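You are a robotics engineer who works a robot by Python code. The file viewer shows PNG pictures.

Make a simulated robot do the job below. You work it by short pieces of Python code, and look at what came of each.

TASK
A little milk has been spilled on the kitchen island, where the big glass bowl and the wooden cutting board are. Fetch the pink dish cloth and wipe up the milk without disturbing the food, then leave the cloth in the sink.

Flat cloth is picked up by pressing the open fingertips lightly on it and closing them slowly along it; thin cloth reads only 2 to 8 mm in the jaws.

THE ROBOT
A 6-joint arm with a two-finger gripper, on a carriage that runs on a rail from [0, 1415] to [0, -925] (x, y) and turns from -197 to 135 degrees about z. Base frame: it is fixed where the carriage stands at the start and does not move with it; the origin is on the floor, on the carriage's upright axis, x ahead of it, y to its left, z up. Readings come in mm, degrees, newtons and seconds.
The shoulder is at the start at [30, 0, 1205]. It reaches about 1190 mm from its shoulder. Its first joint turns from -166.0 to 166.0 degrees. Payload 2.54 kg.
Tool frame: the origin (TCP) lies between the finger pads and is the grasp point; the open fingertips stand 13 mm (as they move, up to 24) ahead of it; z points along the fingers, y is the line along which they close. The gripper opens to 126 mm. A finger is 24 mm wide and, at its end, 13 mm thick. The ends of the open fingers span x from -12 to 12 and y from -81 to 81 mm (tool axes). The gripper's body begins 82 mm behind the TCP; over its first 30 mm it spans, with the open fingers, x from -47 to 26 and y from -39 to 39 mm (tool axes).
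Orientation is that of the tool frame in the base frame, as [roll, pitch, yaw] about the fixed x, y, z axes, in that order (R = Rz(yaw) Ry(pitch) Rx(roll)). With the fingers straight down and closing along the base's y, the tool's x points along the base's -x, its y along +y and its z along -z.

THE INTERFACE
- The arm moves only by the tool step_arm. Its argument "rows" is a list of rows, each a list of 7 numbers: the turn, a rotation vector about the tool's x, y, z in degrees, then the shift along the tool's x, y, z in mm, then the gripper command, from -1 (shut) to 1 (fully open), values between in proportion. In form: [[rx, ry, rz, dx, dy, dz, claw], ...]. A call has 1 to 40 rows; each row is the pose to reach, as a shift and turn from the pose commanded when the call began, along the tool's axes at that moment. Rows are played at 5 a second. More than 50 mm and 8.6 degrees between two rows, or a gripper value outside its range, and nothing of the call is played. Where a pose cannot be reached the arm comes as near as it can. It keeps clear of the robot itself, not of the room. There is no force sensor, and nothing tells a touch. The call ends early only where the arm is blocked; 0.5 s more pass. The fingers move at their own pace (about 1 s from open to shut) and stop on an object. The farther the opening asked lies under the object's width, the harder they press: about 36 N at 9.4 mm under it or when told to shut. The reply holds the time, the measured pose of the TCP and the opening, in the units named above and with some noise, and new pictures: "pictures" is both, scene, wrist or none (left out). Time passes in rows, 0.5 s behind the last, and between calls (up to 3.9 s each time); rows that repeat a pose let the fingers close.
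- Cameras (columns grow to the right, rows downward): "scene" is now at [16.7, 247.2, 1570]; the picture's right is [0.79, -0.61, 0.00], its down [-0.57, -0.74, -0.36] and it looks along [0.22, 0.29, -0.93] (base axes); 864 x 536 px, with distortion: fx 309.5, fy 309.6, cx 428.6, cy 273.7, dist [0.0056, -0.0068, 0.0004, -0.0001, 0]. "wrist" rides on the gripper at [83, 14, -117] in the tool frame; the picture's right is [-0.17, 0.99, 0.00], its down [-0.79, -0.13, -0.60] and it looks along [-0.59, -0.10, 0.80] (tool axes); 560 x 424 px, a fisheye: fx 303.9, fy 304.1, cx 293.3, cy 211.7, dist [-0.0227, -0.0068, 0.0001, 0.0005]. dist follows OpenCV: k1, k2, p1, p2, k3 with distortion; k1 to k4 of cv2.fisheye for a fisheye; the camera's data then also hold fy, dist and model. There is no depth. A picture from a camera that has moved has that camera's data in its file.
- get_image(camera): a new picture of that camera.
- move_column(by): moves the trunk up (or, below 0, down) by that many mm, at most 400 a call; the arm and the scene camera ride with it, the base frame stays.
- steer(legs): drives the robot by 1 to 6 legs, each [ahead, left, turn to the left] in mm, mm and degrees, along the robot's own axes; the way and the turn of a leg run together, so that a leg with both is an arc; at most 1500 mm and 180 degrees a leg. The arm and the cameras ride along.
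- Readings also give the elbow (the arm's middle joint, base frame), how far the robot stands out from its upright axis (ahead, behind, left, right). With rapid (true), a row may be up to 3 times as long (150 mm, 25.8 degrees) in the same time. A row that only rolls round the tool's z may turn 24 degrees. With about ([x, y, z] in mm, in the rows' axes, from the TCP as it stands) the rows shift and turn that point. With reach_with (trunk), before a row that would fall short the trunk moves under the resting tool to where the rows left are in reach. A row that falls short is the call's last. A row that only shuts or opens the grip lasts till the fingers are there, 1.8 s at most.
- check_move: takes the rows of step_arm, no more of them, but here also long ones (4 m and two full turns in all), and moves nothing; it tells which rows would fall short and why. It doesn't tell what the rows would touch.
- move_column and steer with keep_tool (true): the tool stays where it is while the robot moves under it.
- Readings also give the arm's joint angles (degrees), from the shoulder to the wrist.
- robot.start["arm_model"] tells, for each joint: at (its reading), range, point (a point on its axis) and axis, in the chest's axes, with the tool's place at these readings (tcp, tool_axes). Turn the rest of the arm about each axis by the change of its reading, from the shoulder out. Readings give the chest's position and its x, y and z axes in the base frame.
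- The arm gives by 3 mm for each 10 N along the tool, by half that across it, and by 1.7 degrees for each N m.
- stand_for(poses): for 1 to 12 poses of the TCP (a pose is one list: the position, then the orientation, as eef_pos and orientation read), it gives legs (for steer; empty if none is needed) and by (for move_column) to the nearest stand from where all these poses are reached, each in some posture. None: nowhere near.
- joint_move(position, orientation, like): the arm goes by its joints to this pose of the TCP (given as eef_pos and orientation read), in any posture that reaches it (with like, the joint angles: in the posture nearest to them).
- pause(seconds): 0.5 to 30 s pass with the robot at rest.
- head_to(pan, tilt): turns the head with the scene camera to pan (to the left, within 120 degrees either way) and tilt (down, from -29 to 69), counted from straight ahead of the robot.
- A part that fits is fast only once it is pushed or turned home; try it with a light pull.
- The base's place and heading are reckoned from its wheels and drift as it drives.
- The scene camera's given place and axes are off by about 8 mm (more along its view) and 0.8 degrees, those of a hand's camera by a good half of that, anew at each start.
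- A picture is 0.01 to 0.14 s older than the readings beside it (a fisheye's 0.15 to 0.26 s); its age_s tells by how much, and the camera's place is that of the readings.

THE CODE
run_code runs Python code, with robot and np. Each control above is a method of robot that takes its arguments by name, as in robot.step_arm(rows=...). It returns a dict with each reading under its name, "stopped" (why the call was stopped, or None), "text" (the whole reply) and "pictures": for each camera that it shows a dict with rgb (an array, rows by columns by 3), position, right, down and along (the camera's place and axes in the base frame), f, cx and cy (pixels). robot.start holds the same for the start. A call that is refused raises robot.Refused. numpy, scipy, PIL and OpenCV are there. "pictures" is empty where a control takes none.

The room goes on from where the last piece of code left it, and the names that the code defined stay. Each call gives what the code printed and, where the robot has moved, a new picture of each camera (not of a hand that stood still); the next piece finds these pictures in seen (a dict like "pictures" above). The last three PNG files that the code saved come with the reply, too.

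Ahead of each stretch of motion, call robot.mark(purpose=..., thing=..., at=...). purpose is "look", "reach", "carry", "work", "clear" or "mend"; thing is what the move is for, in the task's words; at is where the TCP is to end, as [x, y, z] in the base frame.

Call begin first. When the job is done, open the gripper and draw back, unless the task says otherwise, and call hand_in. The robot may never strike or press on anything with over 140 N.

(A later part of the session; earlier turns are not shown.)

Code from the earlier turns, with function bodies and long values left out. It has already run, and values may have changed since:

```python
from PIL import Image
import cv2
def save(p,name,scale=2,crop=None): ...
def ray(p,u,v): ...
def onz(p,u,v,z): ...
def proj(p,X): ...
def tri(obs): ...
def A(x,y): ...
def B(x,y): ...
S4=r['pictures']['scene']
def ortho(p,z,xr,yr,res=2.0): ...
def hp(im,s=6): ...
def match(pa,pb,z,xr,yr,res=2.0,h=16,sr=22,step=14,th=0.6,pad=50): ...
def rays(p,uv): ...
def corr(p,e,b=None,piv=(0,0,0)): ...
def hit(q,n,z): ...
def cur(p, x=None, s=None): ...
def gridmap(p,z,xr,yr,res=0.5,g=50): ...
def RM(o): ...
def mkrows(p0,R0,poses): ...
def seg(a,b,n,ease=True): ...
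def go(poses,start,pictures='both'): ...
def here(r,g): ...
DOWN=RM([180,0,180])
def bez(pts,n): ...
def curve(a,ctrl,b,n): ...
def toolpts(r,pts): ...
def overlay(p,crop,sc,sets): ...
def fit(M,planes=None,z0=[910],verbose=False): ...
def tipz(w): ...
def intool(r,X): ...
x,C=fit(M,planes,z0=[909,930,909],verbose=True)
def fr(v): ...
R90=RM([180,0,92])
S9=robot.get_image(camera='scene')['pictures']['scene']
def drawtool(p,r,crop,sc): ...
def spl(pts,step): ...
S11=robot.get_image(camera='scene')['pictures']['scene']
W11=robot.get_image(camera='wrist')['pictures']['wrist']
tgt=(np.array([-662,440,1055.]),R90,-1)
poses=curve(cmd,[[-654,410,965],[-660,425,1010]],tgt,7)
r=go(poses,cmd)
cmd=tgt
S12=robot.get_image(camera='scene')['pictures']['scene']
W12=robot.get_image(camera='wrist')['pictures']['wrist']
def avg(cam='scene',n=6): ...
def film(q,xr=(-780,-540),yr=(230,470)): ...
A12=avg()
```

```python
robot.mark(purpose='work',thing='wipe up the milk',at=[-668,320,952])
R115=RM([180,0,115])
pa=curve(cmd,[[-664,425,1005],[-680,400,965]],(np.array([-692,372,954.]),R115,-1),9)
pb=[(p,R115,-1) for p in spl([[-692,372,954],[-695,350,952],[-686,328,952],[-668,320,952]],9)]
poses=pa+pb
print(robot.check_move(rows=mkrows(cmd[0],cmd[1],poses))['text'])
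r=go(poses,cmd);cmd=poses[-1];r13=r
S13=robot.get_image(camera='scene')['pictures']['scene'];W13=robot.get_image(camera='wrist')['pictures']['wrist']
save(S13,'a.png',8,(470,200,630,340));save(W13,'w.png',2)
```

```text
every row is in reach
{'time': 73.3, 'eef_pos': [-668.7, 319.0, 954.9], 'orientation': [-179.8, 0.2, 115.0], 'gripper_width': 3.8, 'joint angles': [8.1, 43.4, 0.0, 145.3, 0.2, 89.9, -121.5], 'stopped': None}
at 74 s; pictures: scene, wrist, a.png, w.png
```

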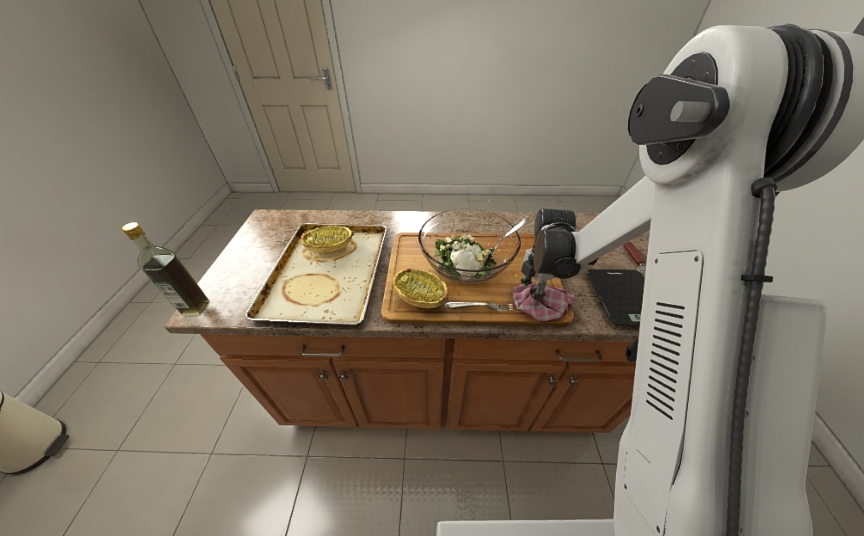

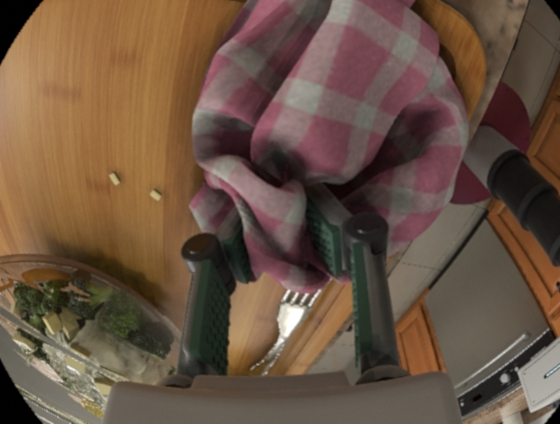

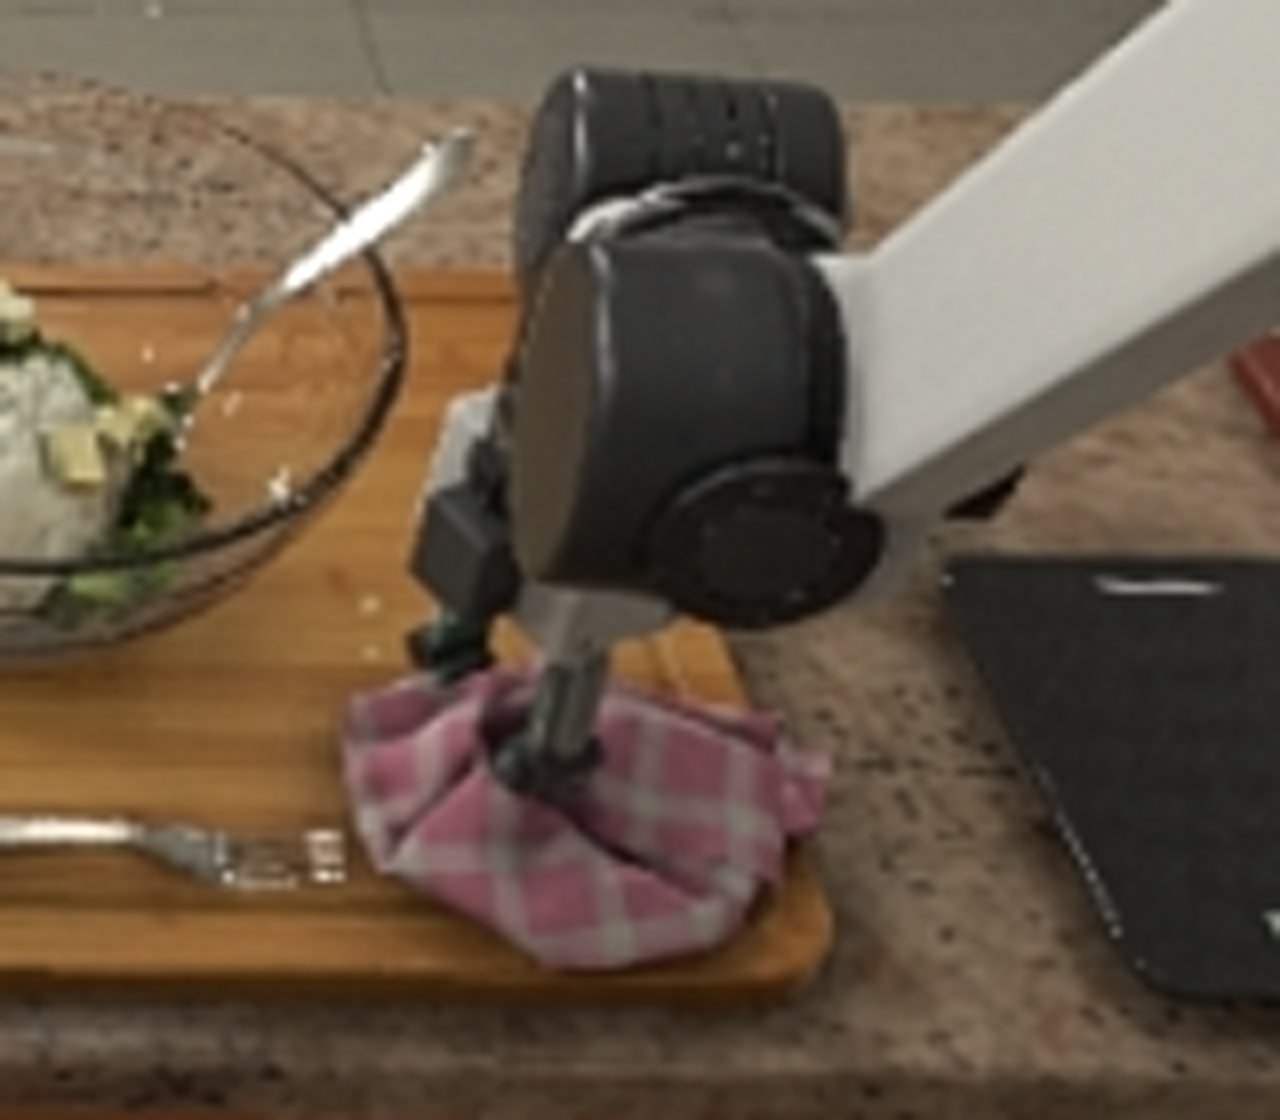

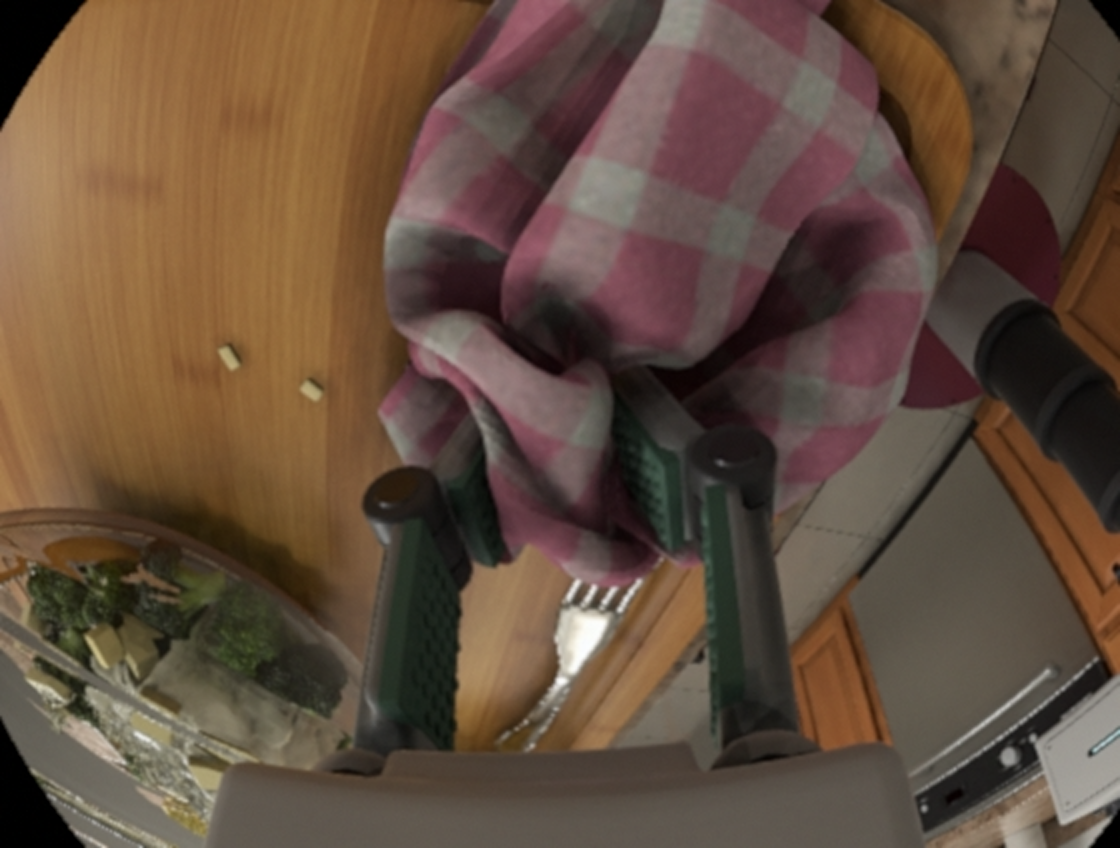

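```python
robot.mark(purpose='work',thing='wipe up the milk',at=[-662,440,1055])
pb=[(p,R115,-1) for p in spl([cmd[0],[-654,334,952],[-646,360,952],[-660,382,952],[-688,380,952],[-698,358,952],[-682,342,952],[-660,348,952],[-654,372,952],[-668,395,953]],9)]
tgt=(np.array([-662,440,1055.]),R115,-1)
poses=pb+curve(pb[-1],[[-672,410,968],[-664,428,1010]],tgt,7);print(len(poses))
r=go(poses,cmd);cmd=poses[-1];r14=r
S14=robot.get_image(camera='scene')['pictures']['scene'];W14=robot.get_image(camera='wrist')['pictures']['wrist']
save(S14,'a.png',10,(490,230,630,340));save(W14,'w.png',2)
A14=avg()
Image.fromarray(np.hstack([film(A12),film(A14)])).save('o.png')
```

```text
32
{'time': 81.8, 'eef_pos': [-660.2, 439.9, 1055.4], 'orientation': [-179.9, 0.3, 114.9], 'gripper_width': 3.8, 'joint angles': [18.7, 35.0, 0.0, 132.9, 0.2, 90.1, -132.0], 'stopped': None}
at 83 s; pictures: scene, wrist, a.png, w.png, o.png
```

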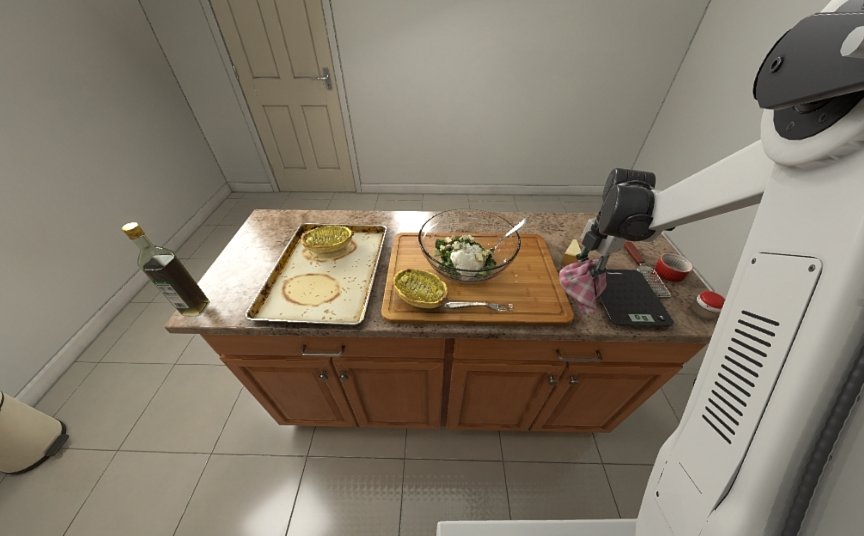

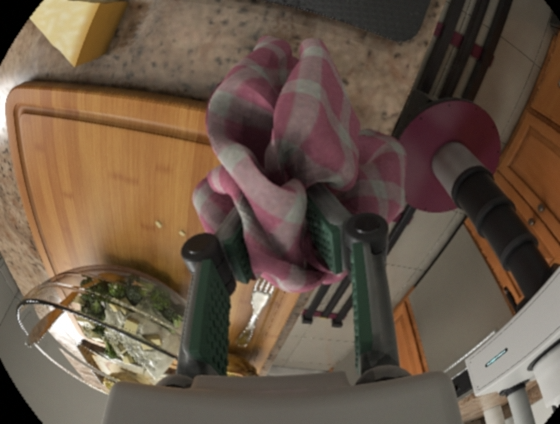

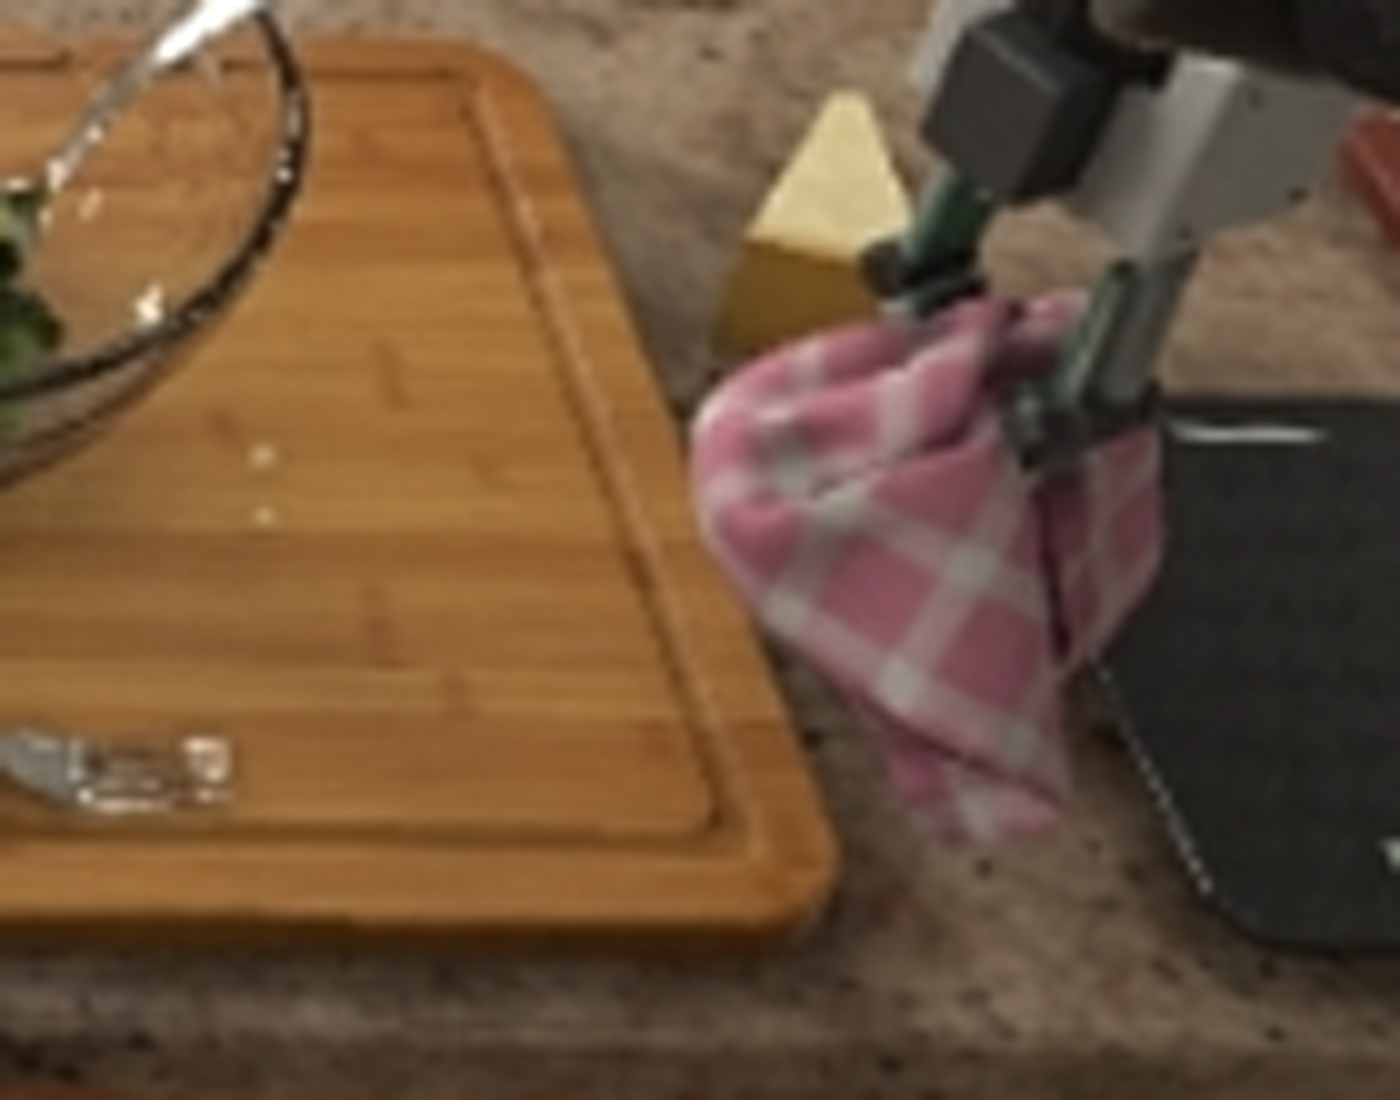

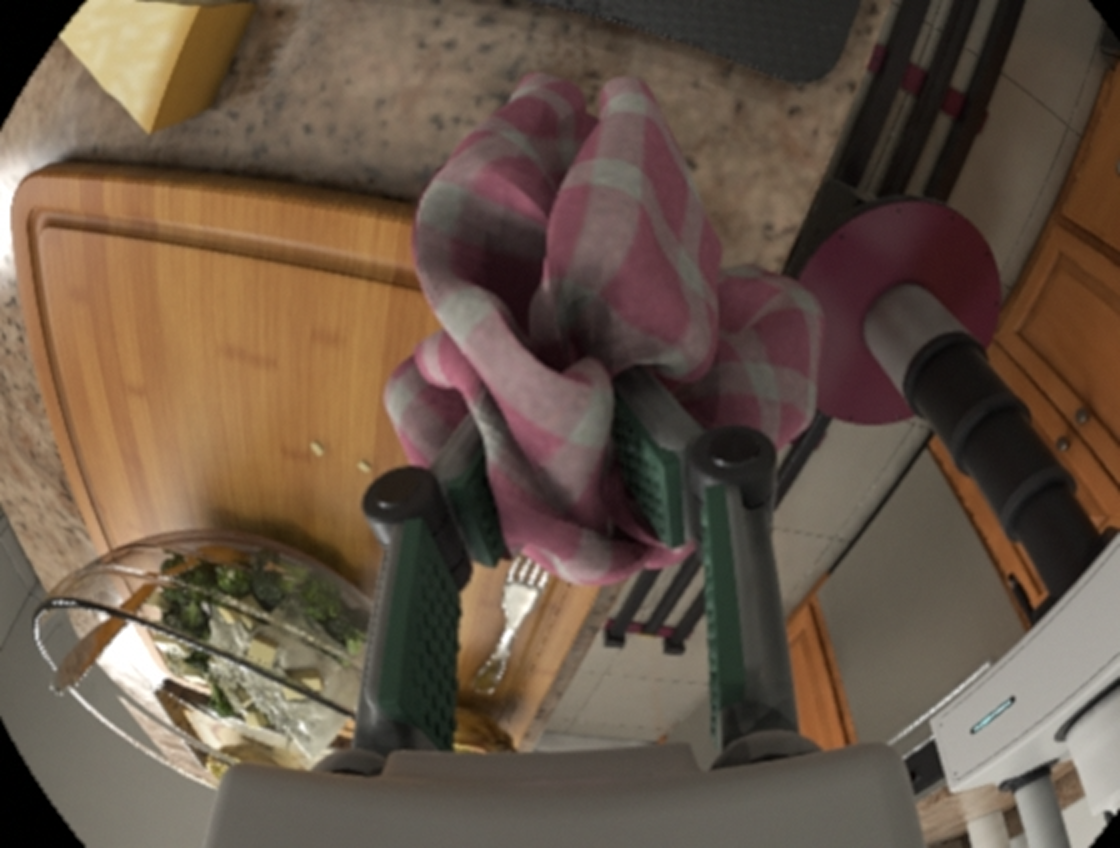

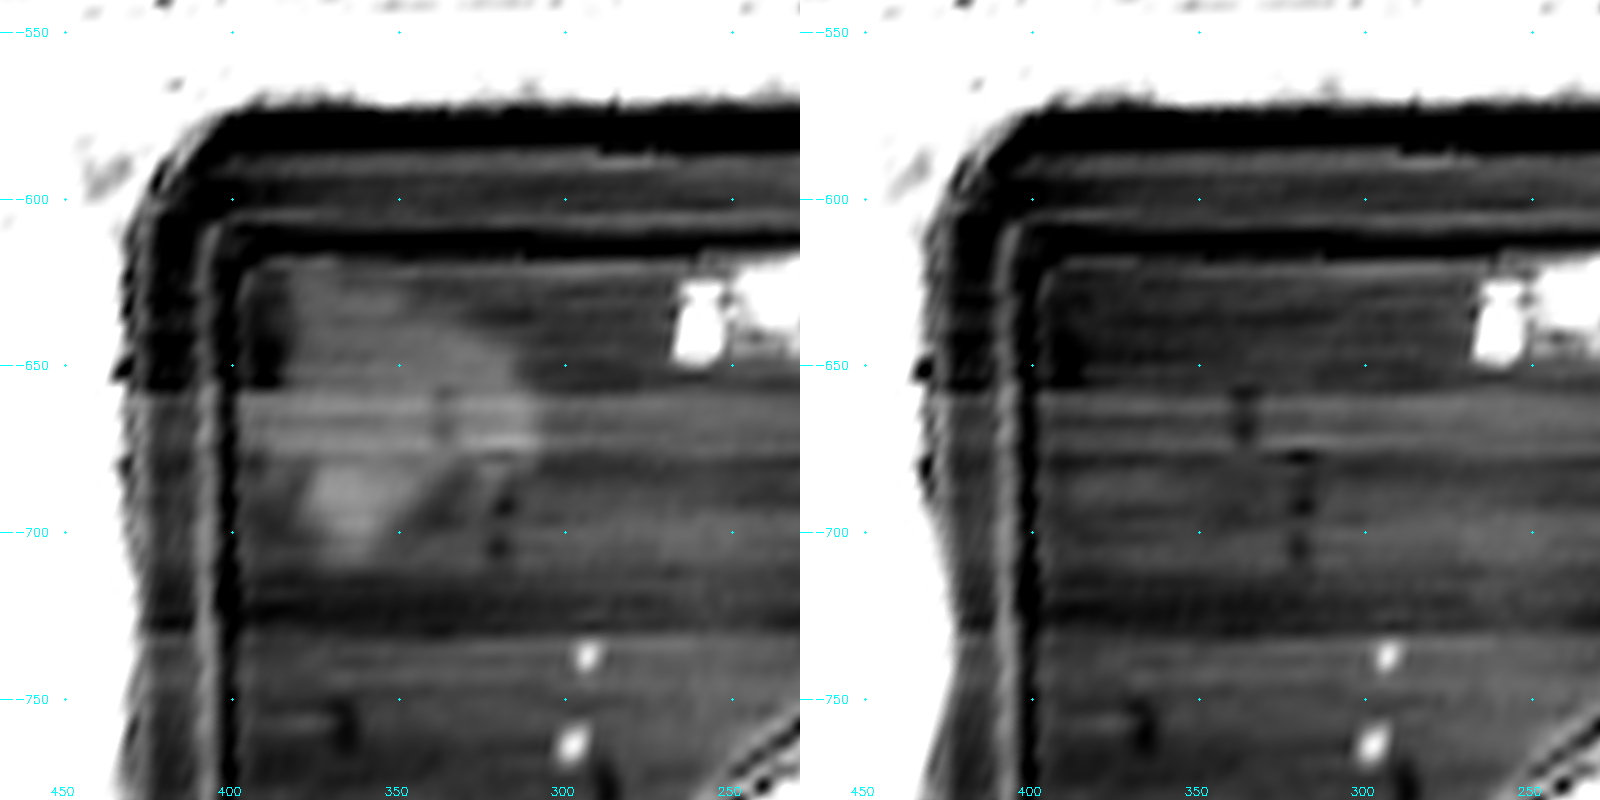

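```python
B14=dict(A14);B14['rgb']=A14['rgb'].astype(np.uint8)
xr=(-1220,-500);yr=(-800,900)
Image.fromarray(np.vstack([gridmap(q,909,xr,yr,res=1.0,g=100) for q in (cur(B14),C['S3'])])).save('o.png')
save(B14,'a.png',3,(150,190,760,350))
def ratio(q):
    im=cv2.GaussianBlur(ortho(cur(q),930,(-780,-540),(230,470),.3).astype(np.float32),(0,0),6)[::-1,::-1];return im[...,2]/(im[...,0]+1)
d=ratio(A14)-ratio(S9);d2=ratio(A12)-ratio(A14)
Image.fromarray(np.hstack([np.clip(128+d*1500,0,255),np.clip(128+d2*1500,0,255)]).astype(np.uint8)).save('d.png')
```

```text
at 83 s; pictures: o.png, a.png, d.png
```

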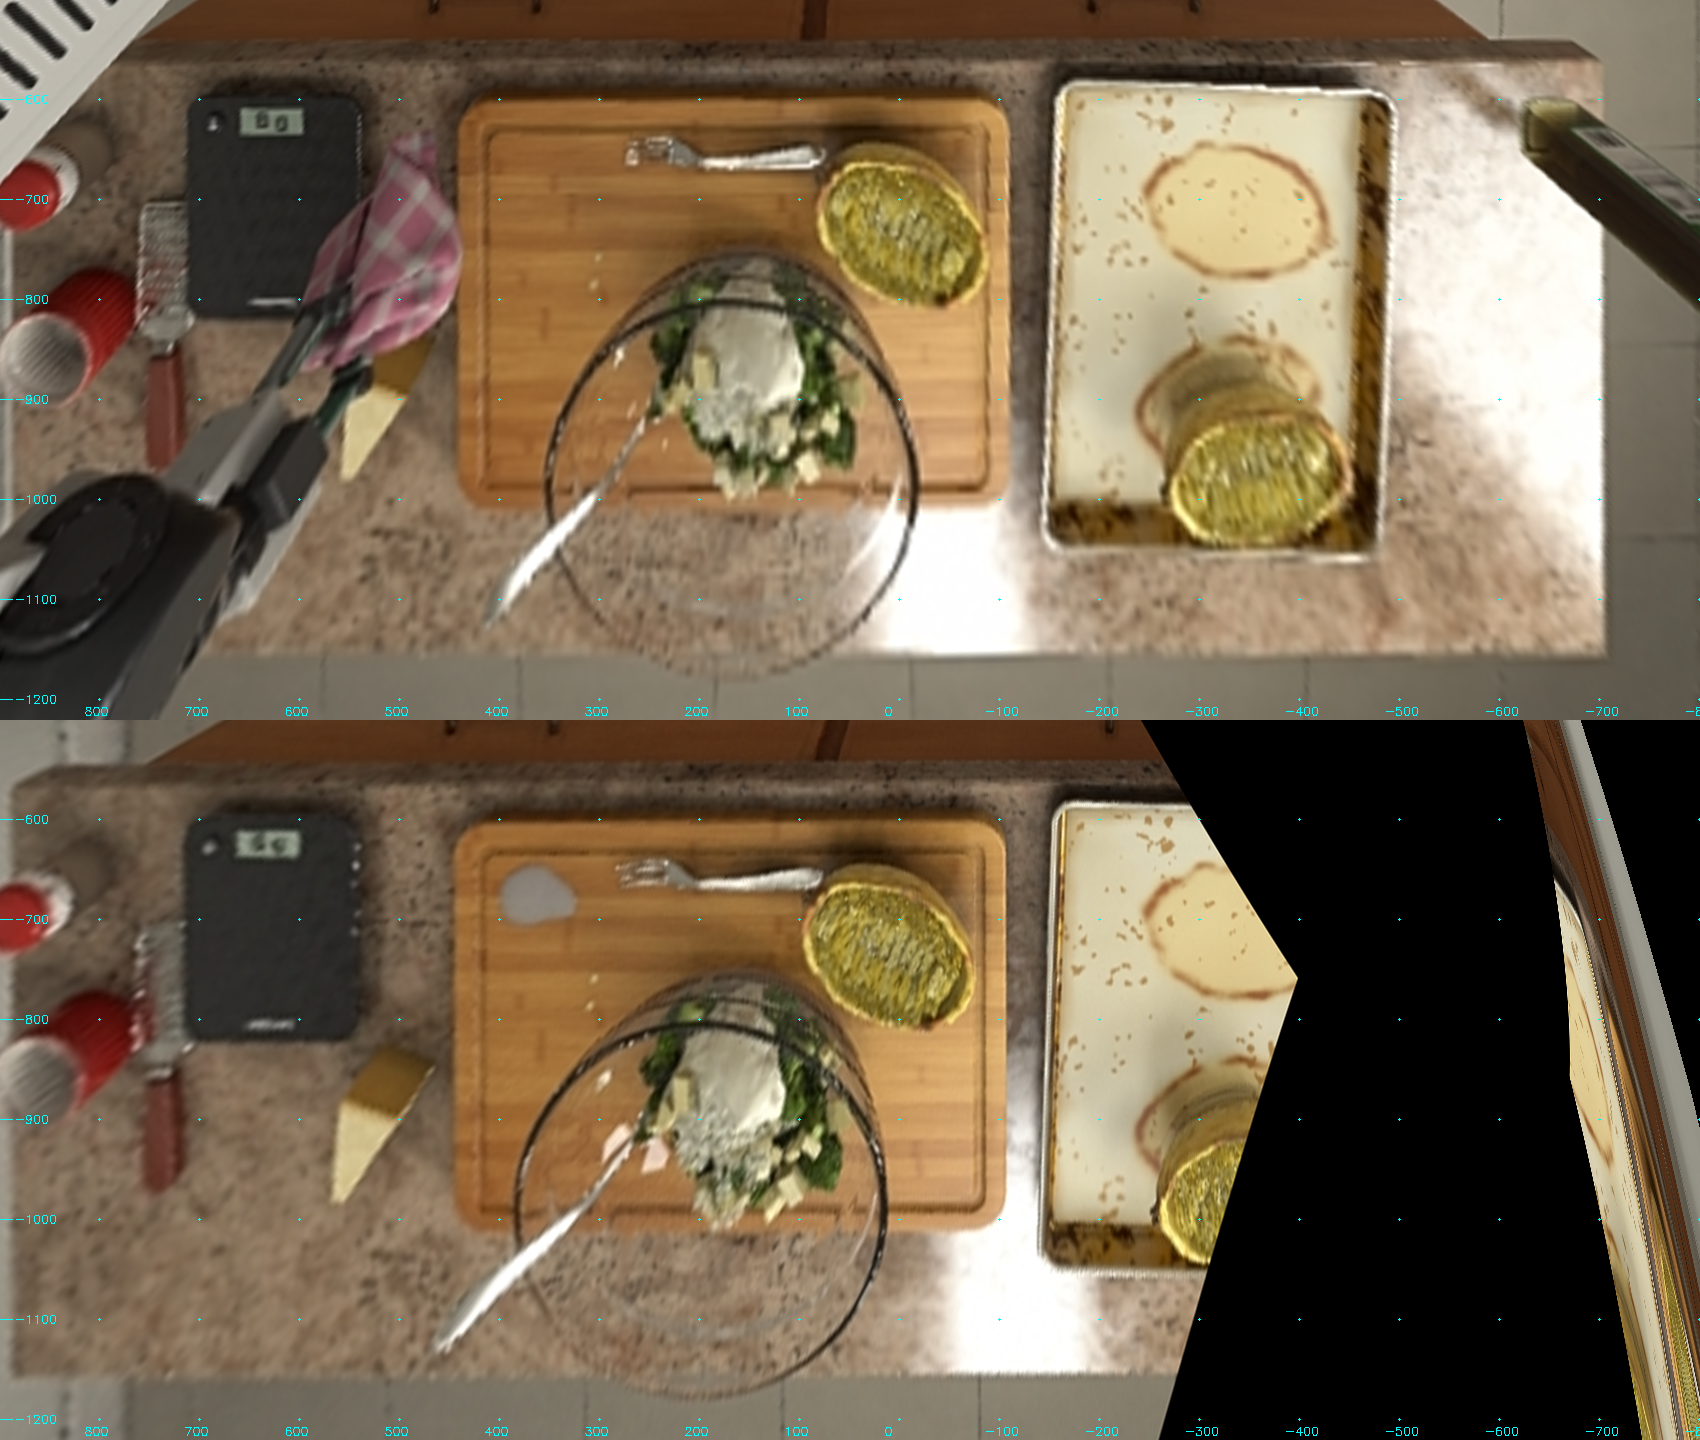

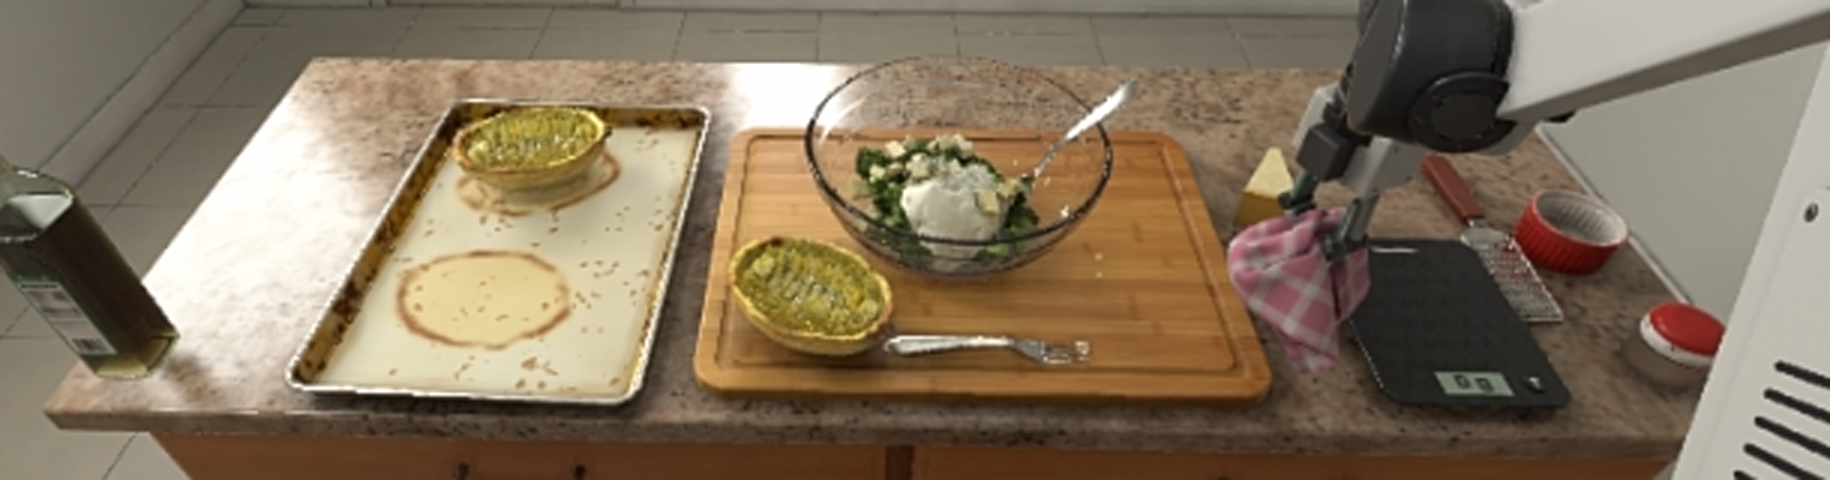

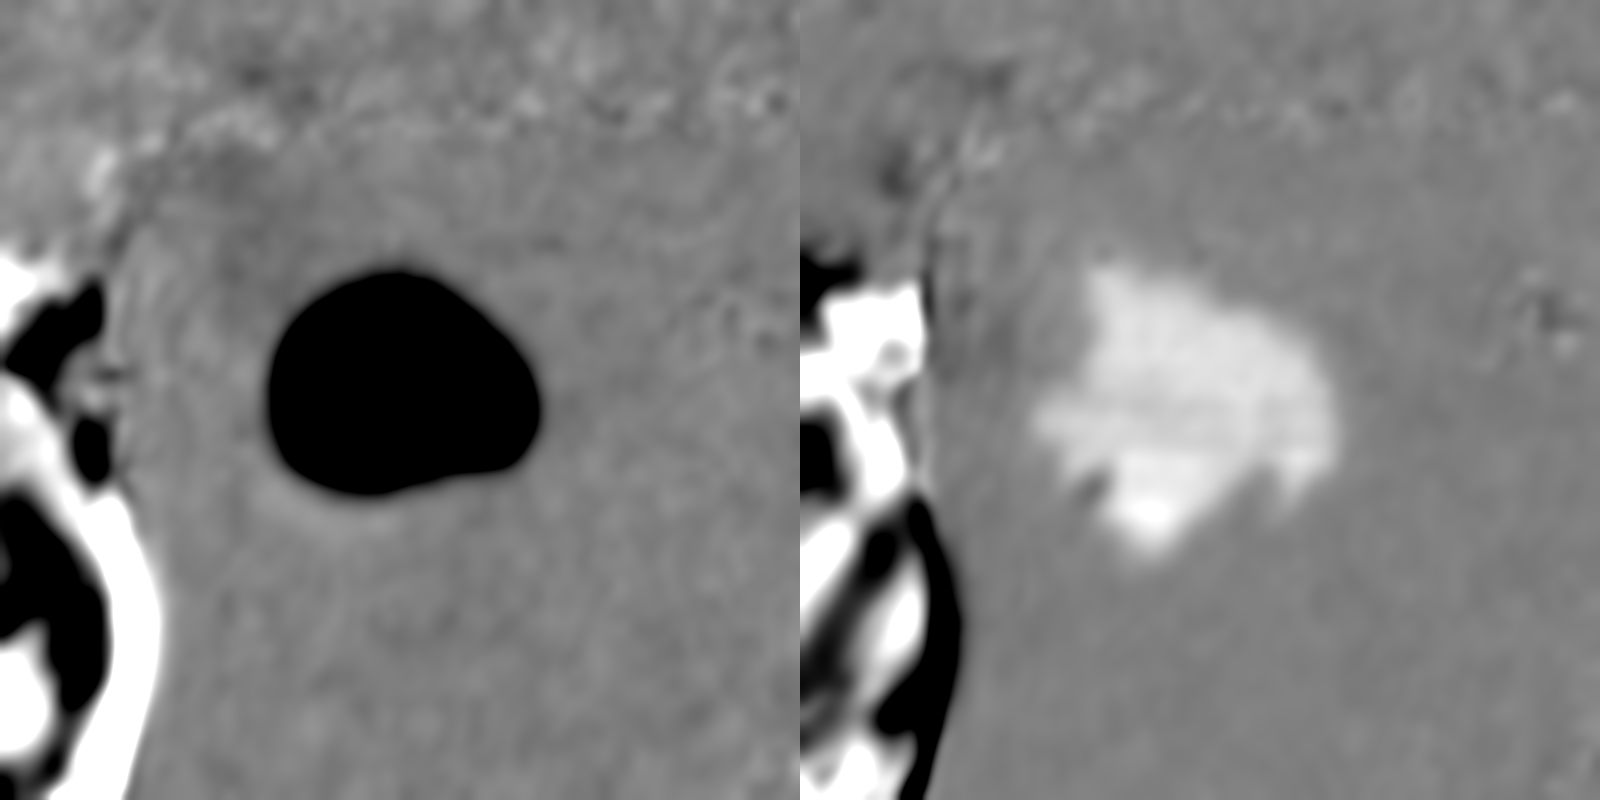

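```python
robot.mark(purpose='carry',thing='pink dish cloth',at=[480,155,1120])
tgt=(np.array([-480,335,1120.]),RM([180,0,2]),-1)
poses=curve(cmd,[[-600,430,1110]],tgt,17)
r=go(poses,cmd,pictures='scene');cmd=tgt
A15=avg(n=3);B15=dict(A15);B15['rgb']=A15['rgb'].astype(np.uint8);save(B15,'a.png',5,(380,200,680,350));save(robot.get_image(camera='wrist')['pictures']['wrist'],'w.png',2)
r=robot.steer(legs=[[0,0,178.4]]);print(r['text']);r16=r
S16=robot.get_image(camera='scene')['pictures']['scene'];save(S16,'b.png',2)
```

```text
{'time': 86.9, 'eef_pos': [-478.9, 336.7, 1119.2], 'orientation': [179.8, 0.1, 2.1], 'gripper_width': 3.6, 'joint angles': [12.9, 8.5, 0.0, 135.1, 0.2, 90.0, -13.4], 'stopped': None}
time: 96.3
eef_pos: [472.4, 132.6, 1118.5]
orientation: [179.9, 0.1, 178.6]
gripper_width: 3.5
joint angles: [12.9, 8.5, 0.0, 135.1, 0.1, 89.9, -13.1]
elbow: [94.4, 229.7, 1648.3]
trunk travel left (down, up): [-425.0, 65.0]
robot x, y, heading: [1.0, 247.3, -1.3]
stands out: [523.0, 238.0, 1400.0, 1406.0]
chest position: [0.2, 247.9, 1205.2]
chest axes: [[0.9996, -0.0277, 0.0], [0.0277, 0.9996, -0.0001], [0.0, 0.0001, 1.0]]
head pan, tilt: [-0.1, 45.0]
at 97 s; pictures: scene, wrist, a.png, w.png, b.png
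```

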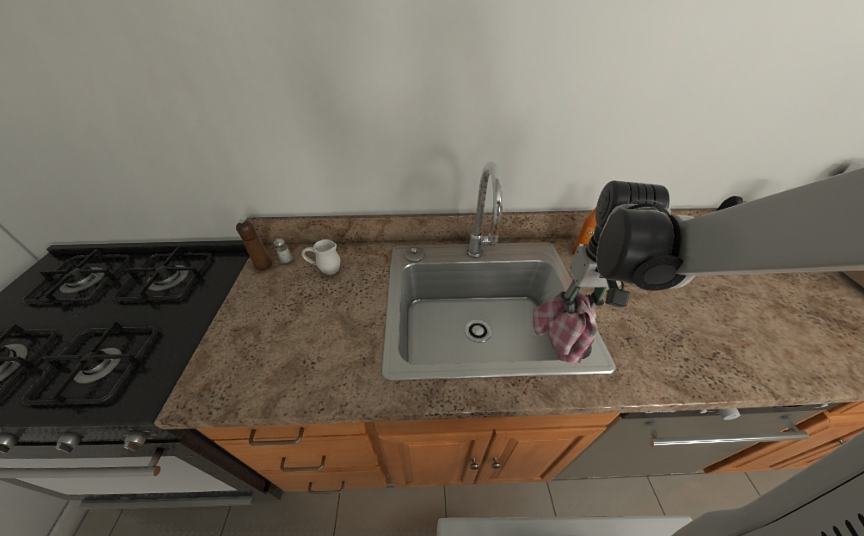

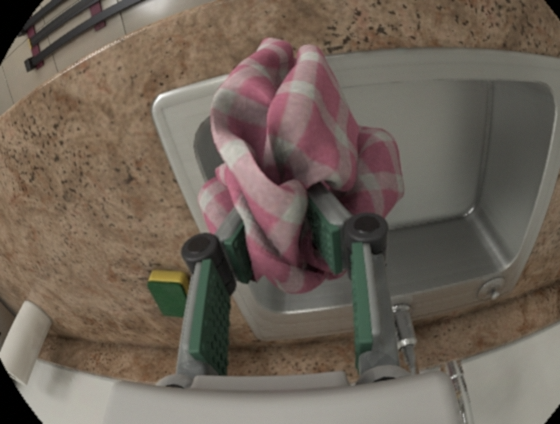

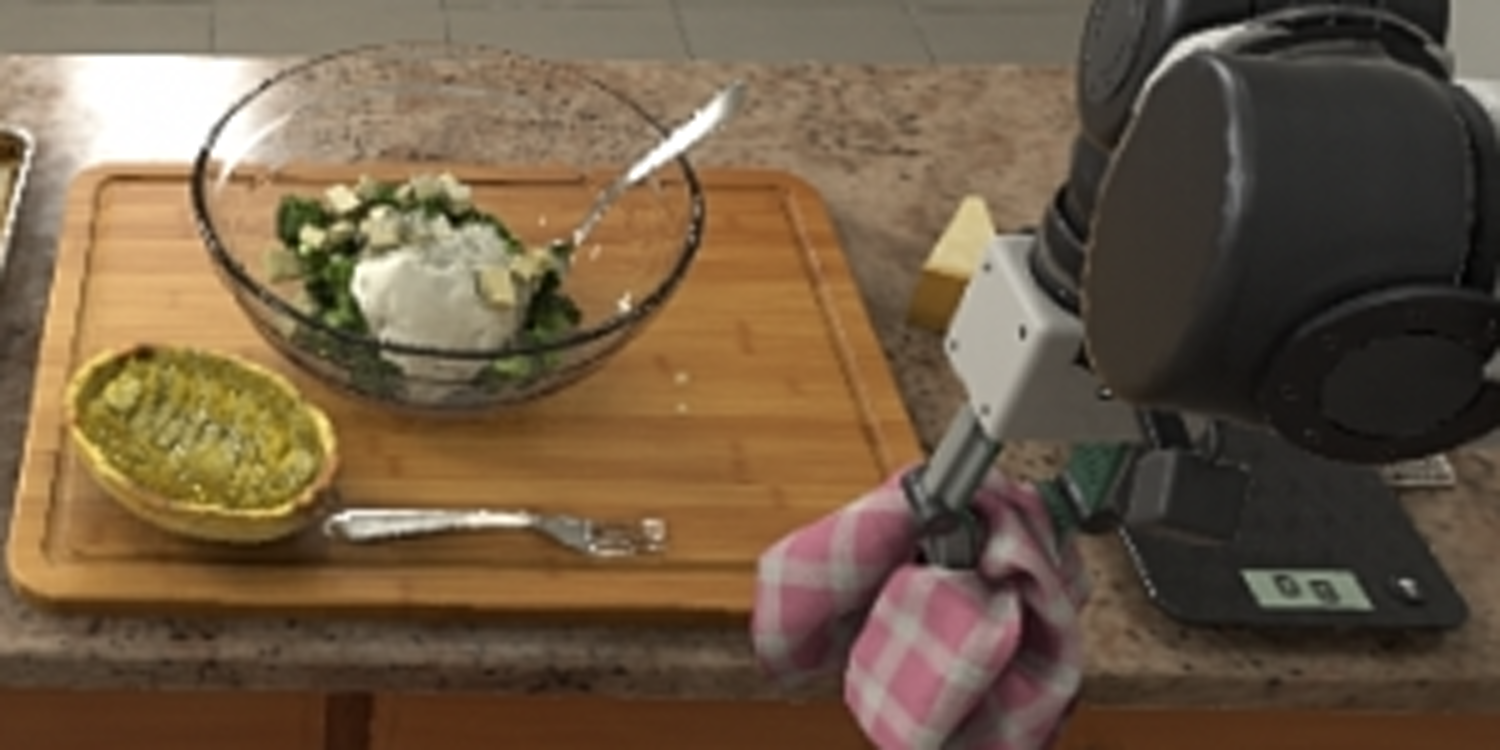

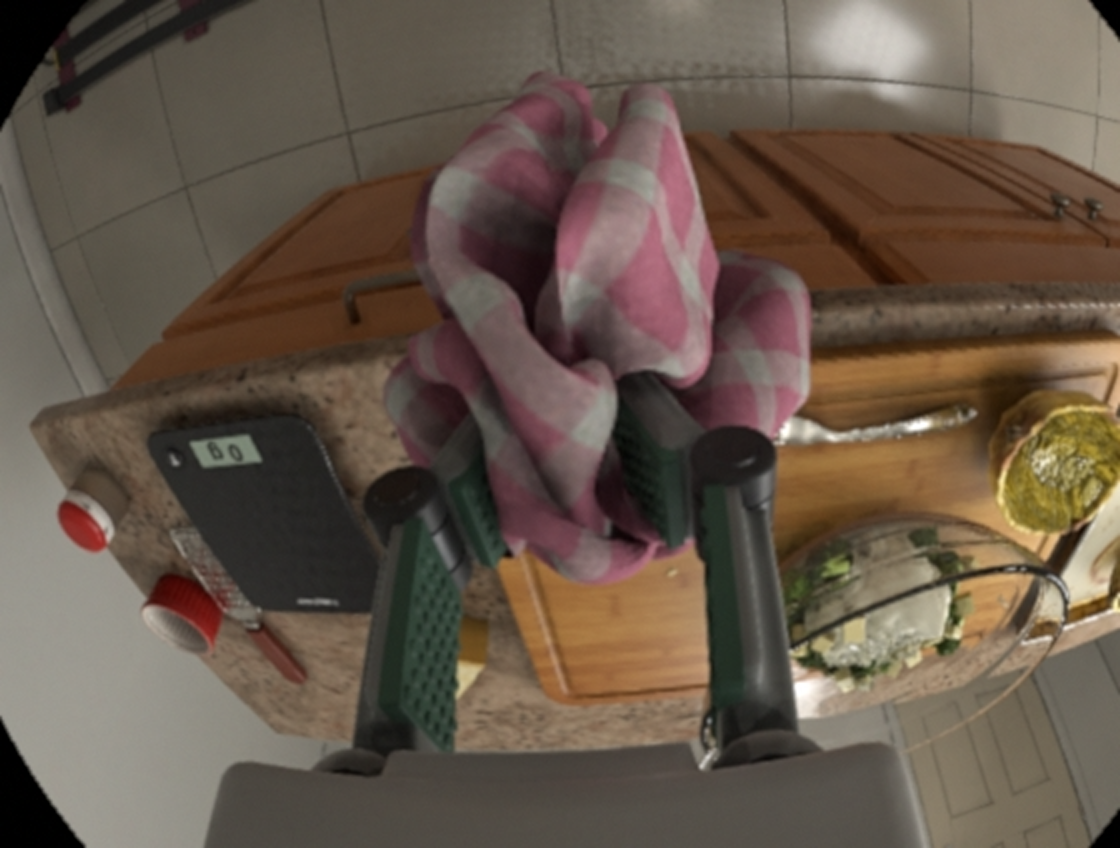

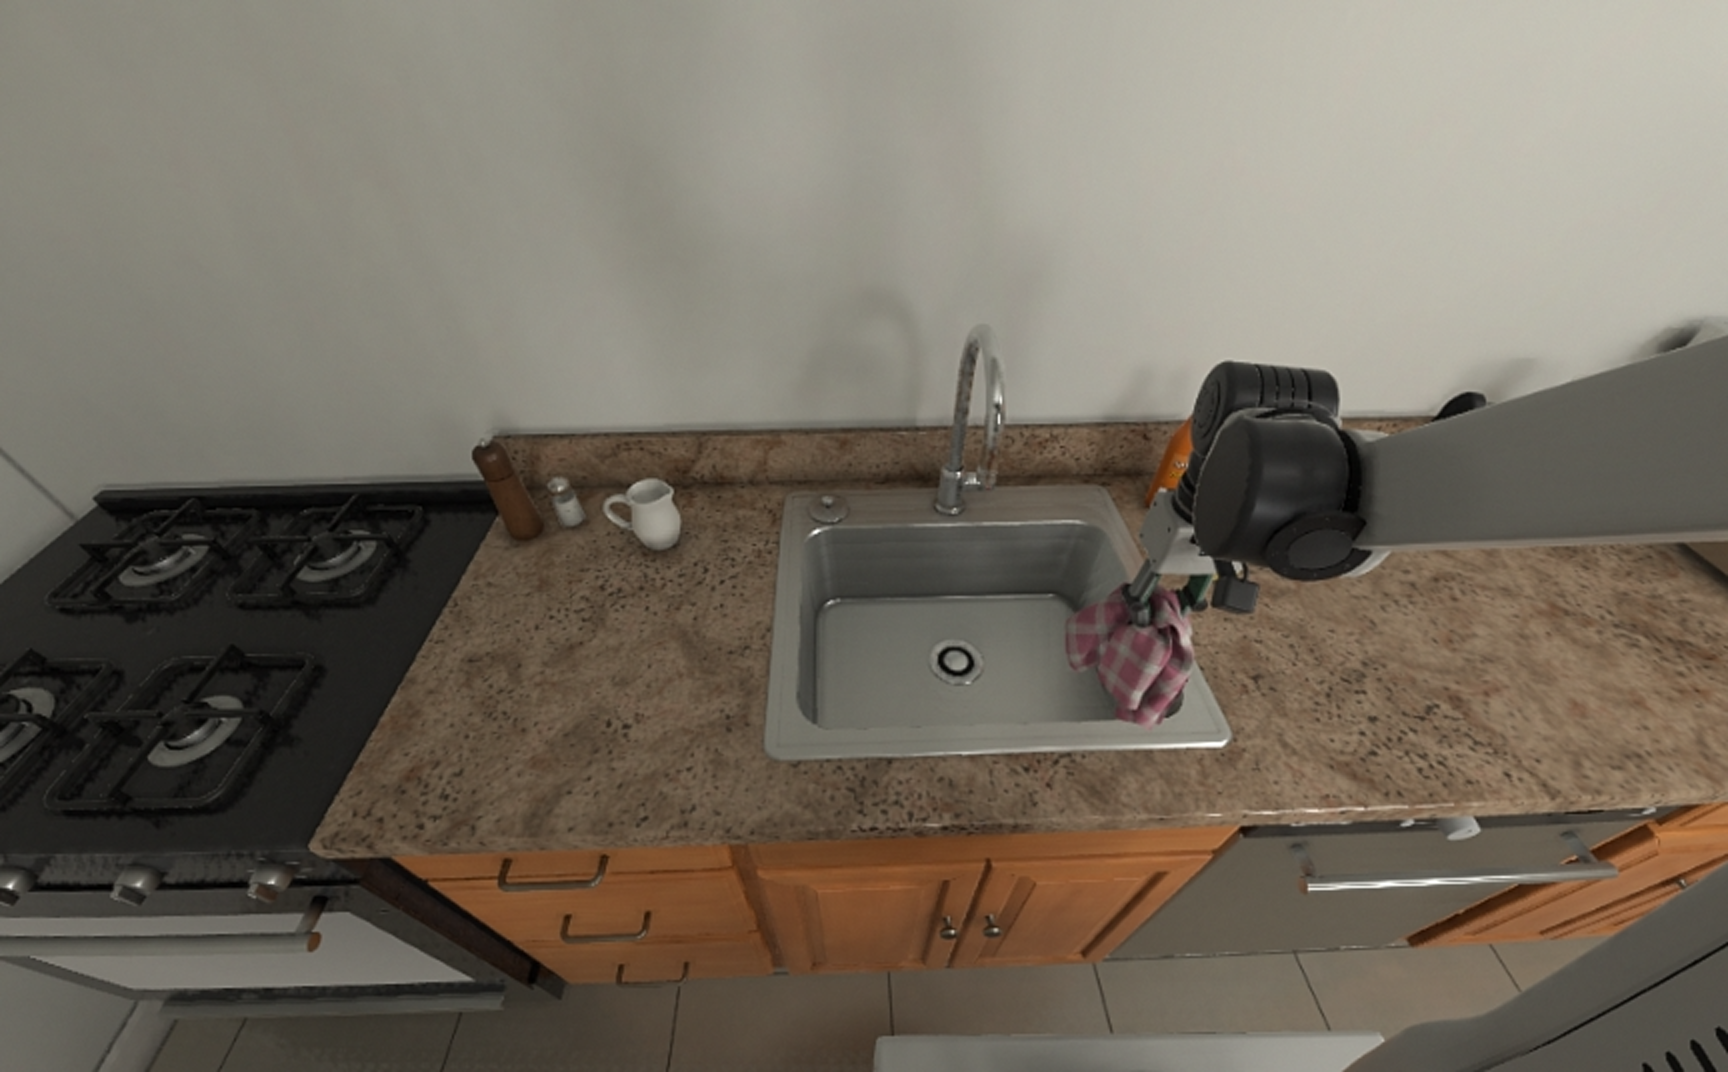

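```python
q=cur(S16)
print('drain',tri([(q,478,330),(cur(S4),302.5,332.5)]))
print('spout',tri([(q,494,242),(cur(S4),259,242)]))
print('inner',[onz(q,u/2,v/2,911) for u,v in [(810,727),(1170,718),(1090,522),(810,530)]])
print('bottom',[onz(q,u/2,v/2,735) for u,v in [(820,603),(1070,597)]])
cmd=here(r16,-1)
tgt=(np.array([610,150,815.]),DOWN,-1)
poses=curve(cmd,[[600,140,1110],[610,150,1020]],tgt,13)
print(robot.check_move(rows=mkrows(cmd[0],cmd[1],poses))['text'])
```

```text
drain (array([690.6, 262.5, 741.2]), [array([0. , 0.1]), array([ 0. , -0.1])])
spout (array([ 692.1,  263.4, 1121.4]), [array([ 0. , -1.2]), array([0.1, 1.2])])
inner [array([477.1, 495.2, 911. ]), array([474.2,  43.5, 911. ]), array([842.5,  32.2, 911. ]), array([839.2, 502.9, 911. ])]
bottom [array([830.8, 493.9, 735. ]), array([829.3,  27.7, 735. ])]
every row is in reach
at 98 s; pictures: scene, wrist
```

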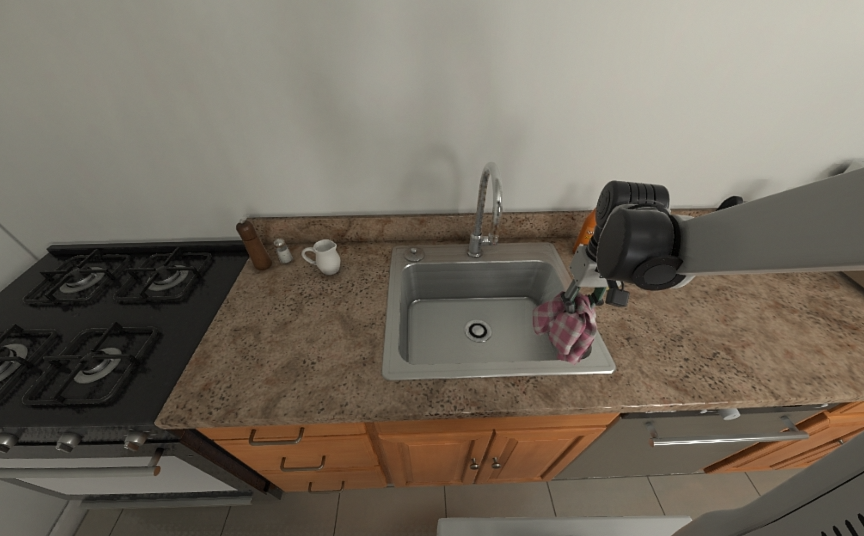

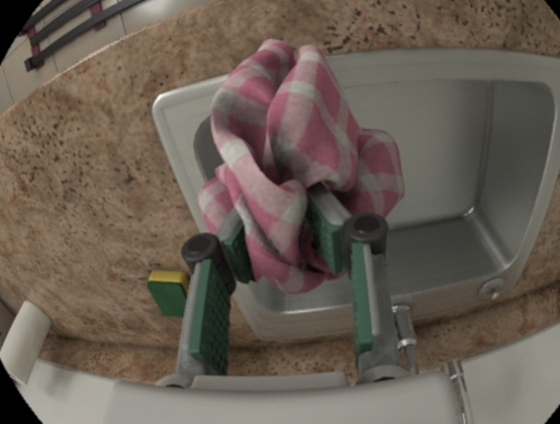

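```python
robot.mark(purpose='carry',thing='pink dish cloth into the sink',at=[612,145,805])
tgt=(np.array([612,145,805.]),DOWN,-1)
poses=curve(cmd,[[600,138,1110],[612,142,1020]],tgt,14)
print(robot.check_move(rows=mkrows(cmd[0],cmd[1],poses))['text'])
r=go(poses,cmd);cmd=tgt
save(r['pictures']['scene'],'a.png',4,(400,150,700,400))
```

```text
every row is in reach
{'time': 101.0, 'eef_pos': [610.3, 144.7, 805.7], 'orientation': [-180.0, 0.1, 179.9], 'gripper_width': 3.5, 'joint angles': [8.3, 58.4, 0.0, 164.7, 0.1, 90.0, -9.9], 'stopped': None}
at 101 s; pictures: scene, wrist, a.png
```

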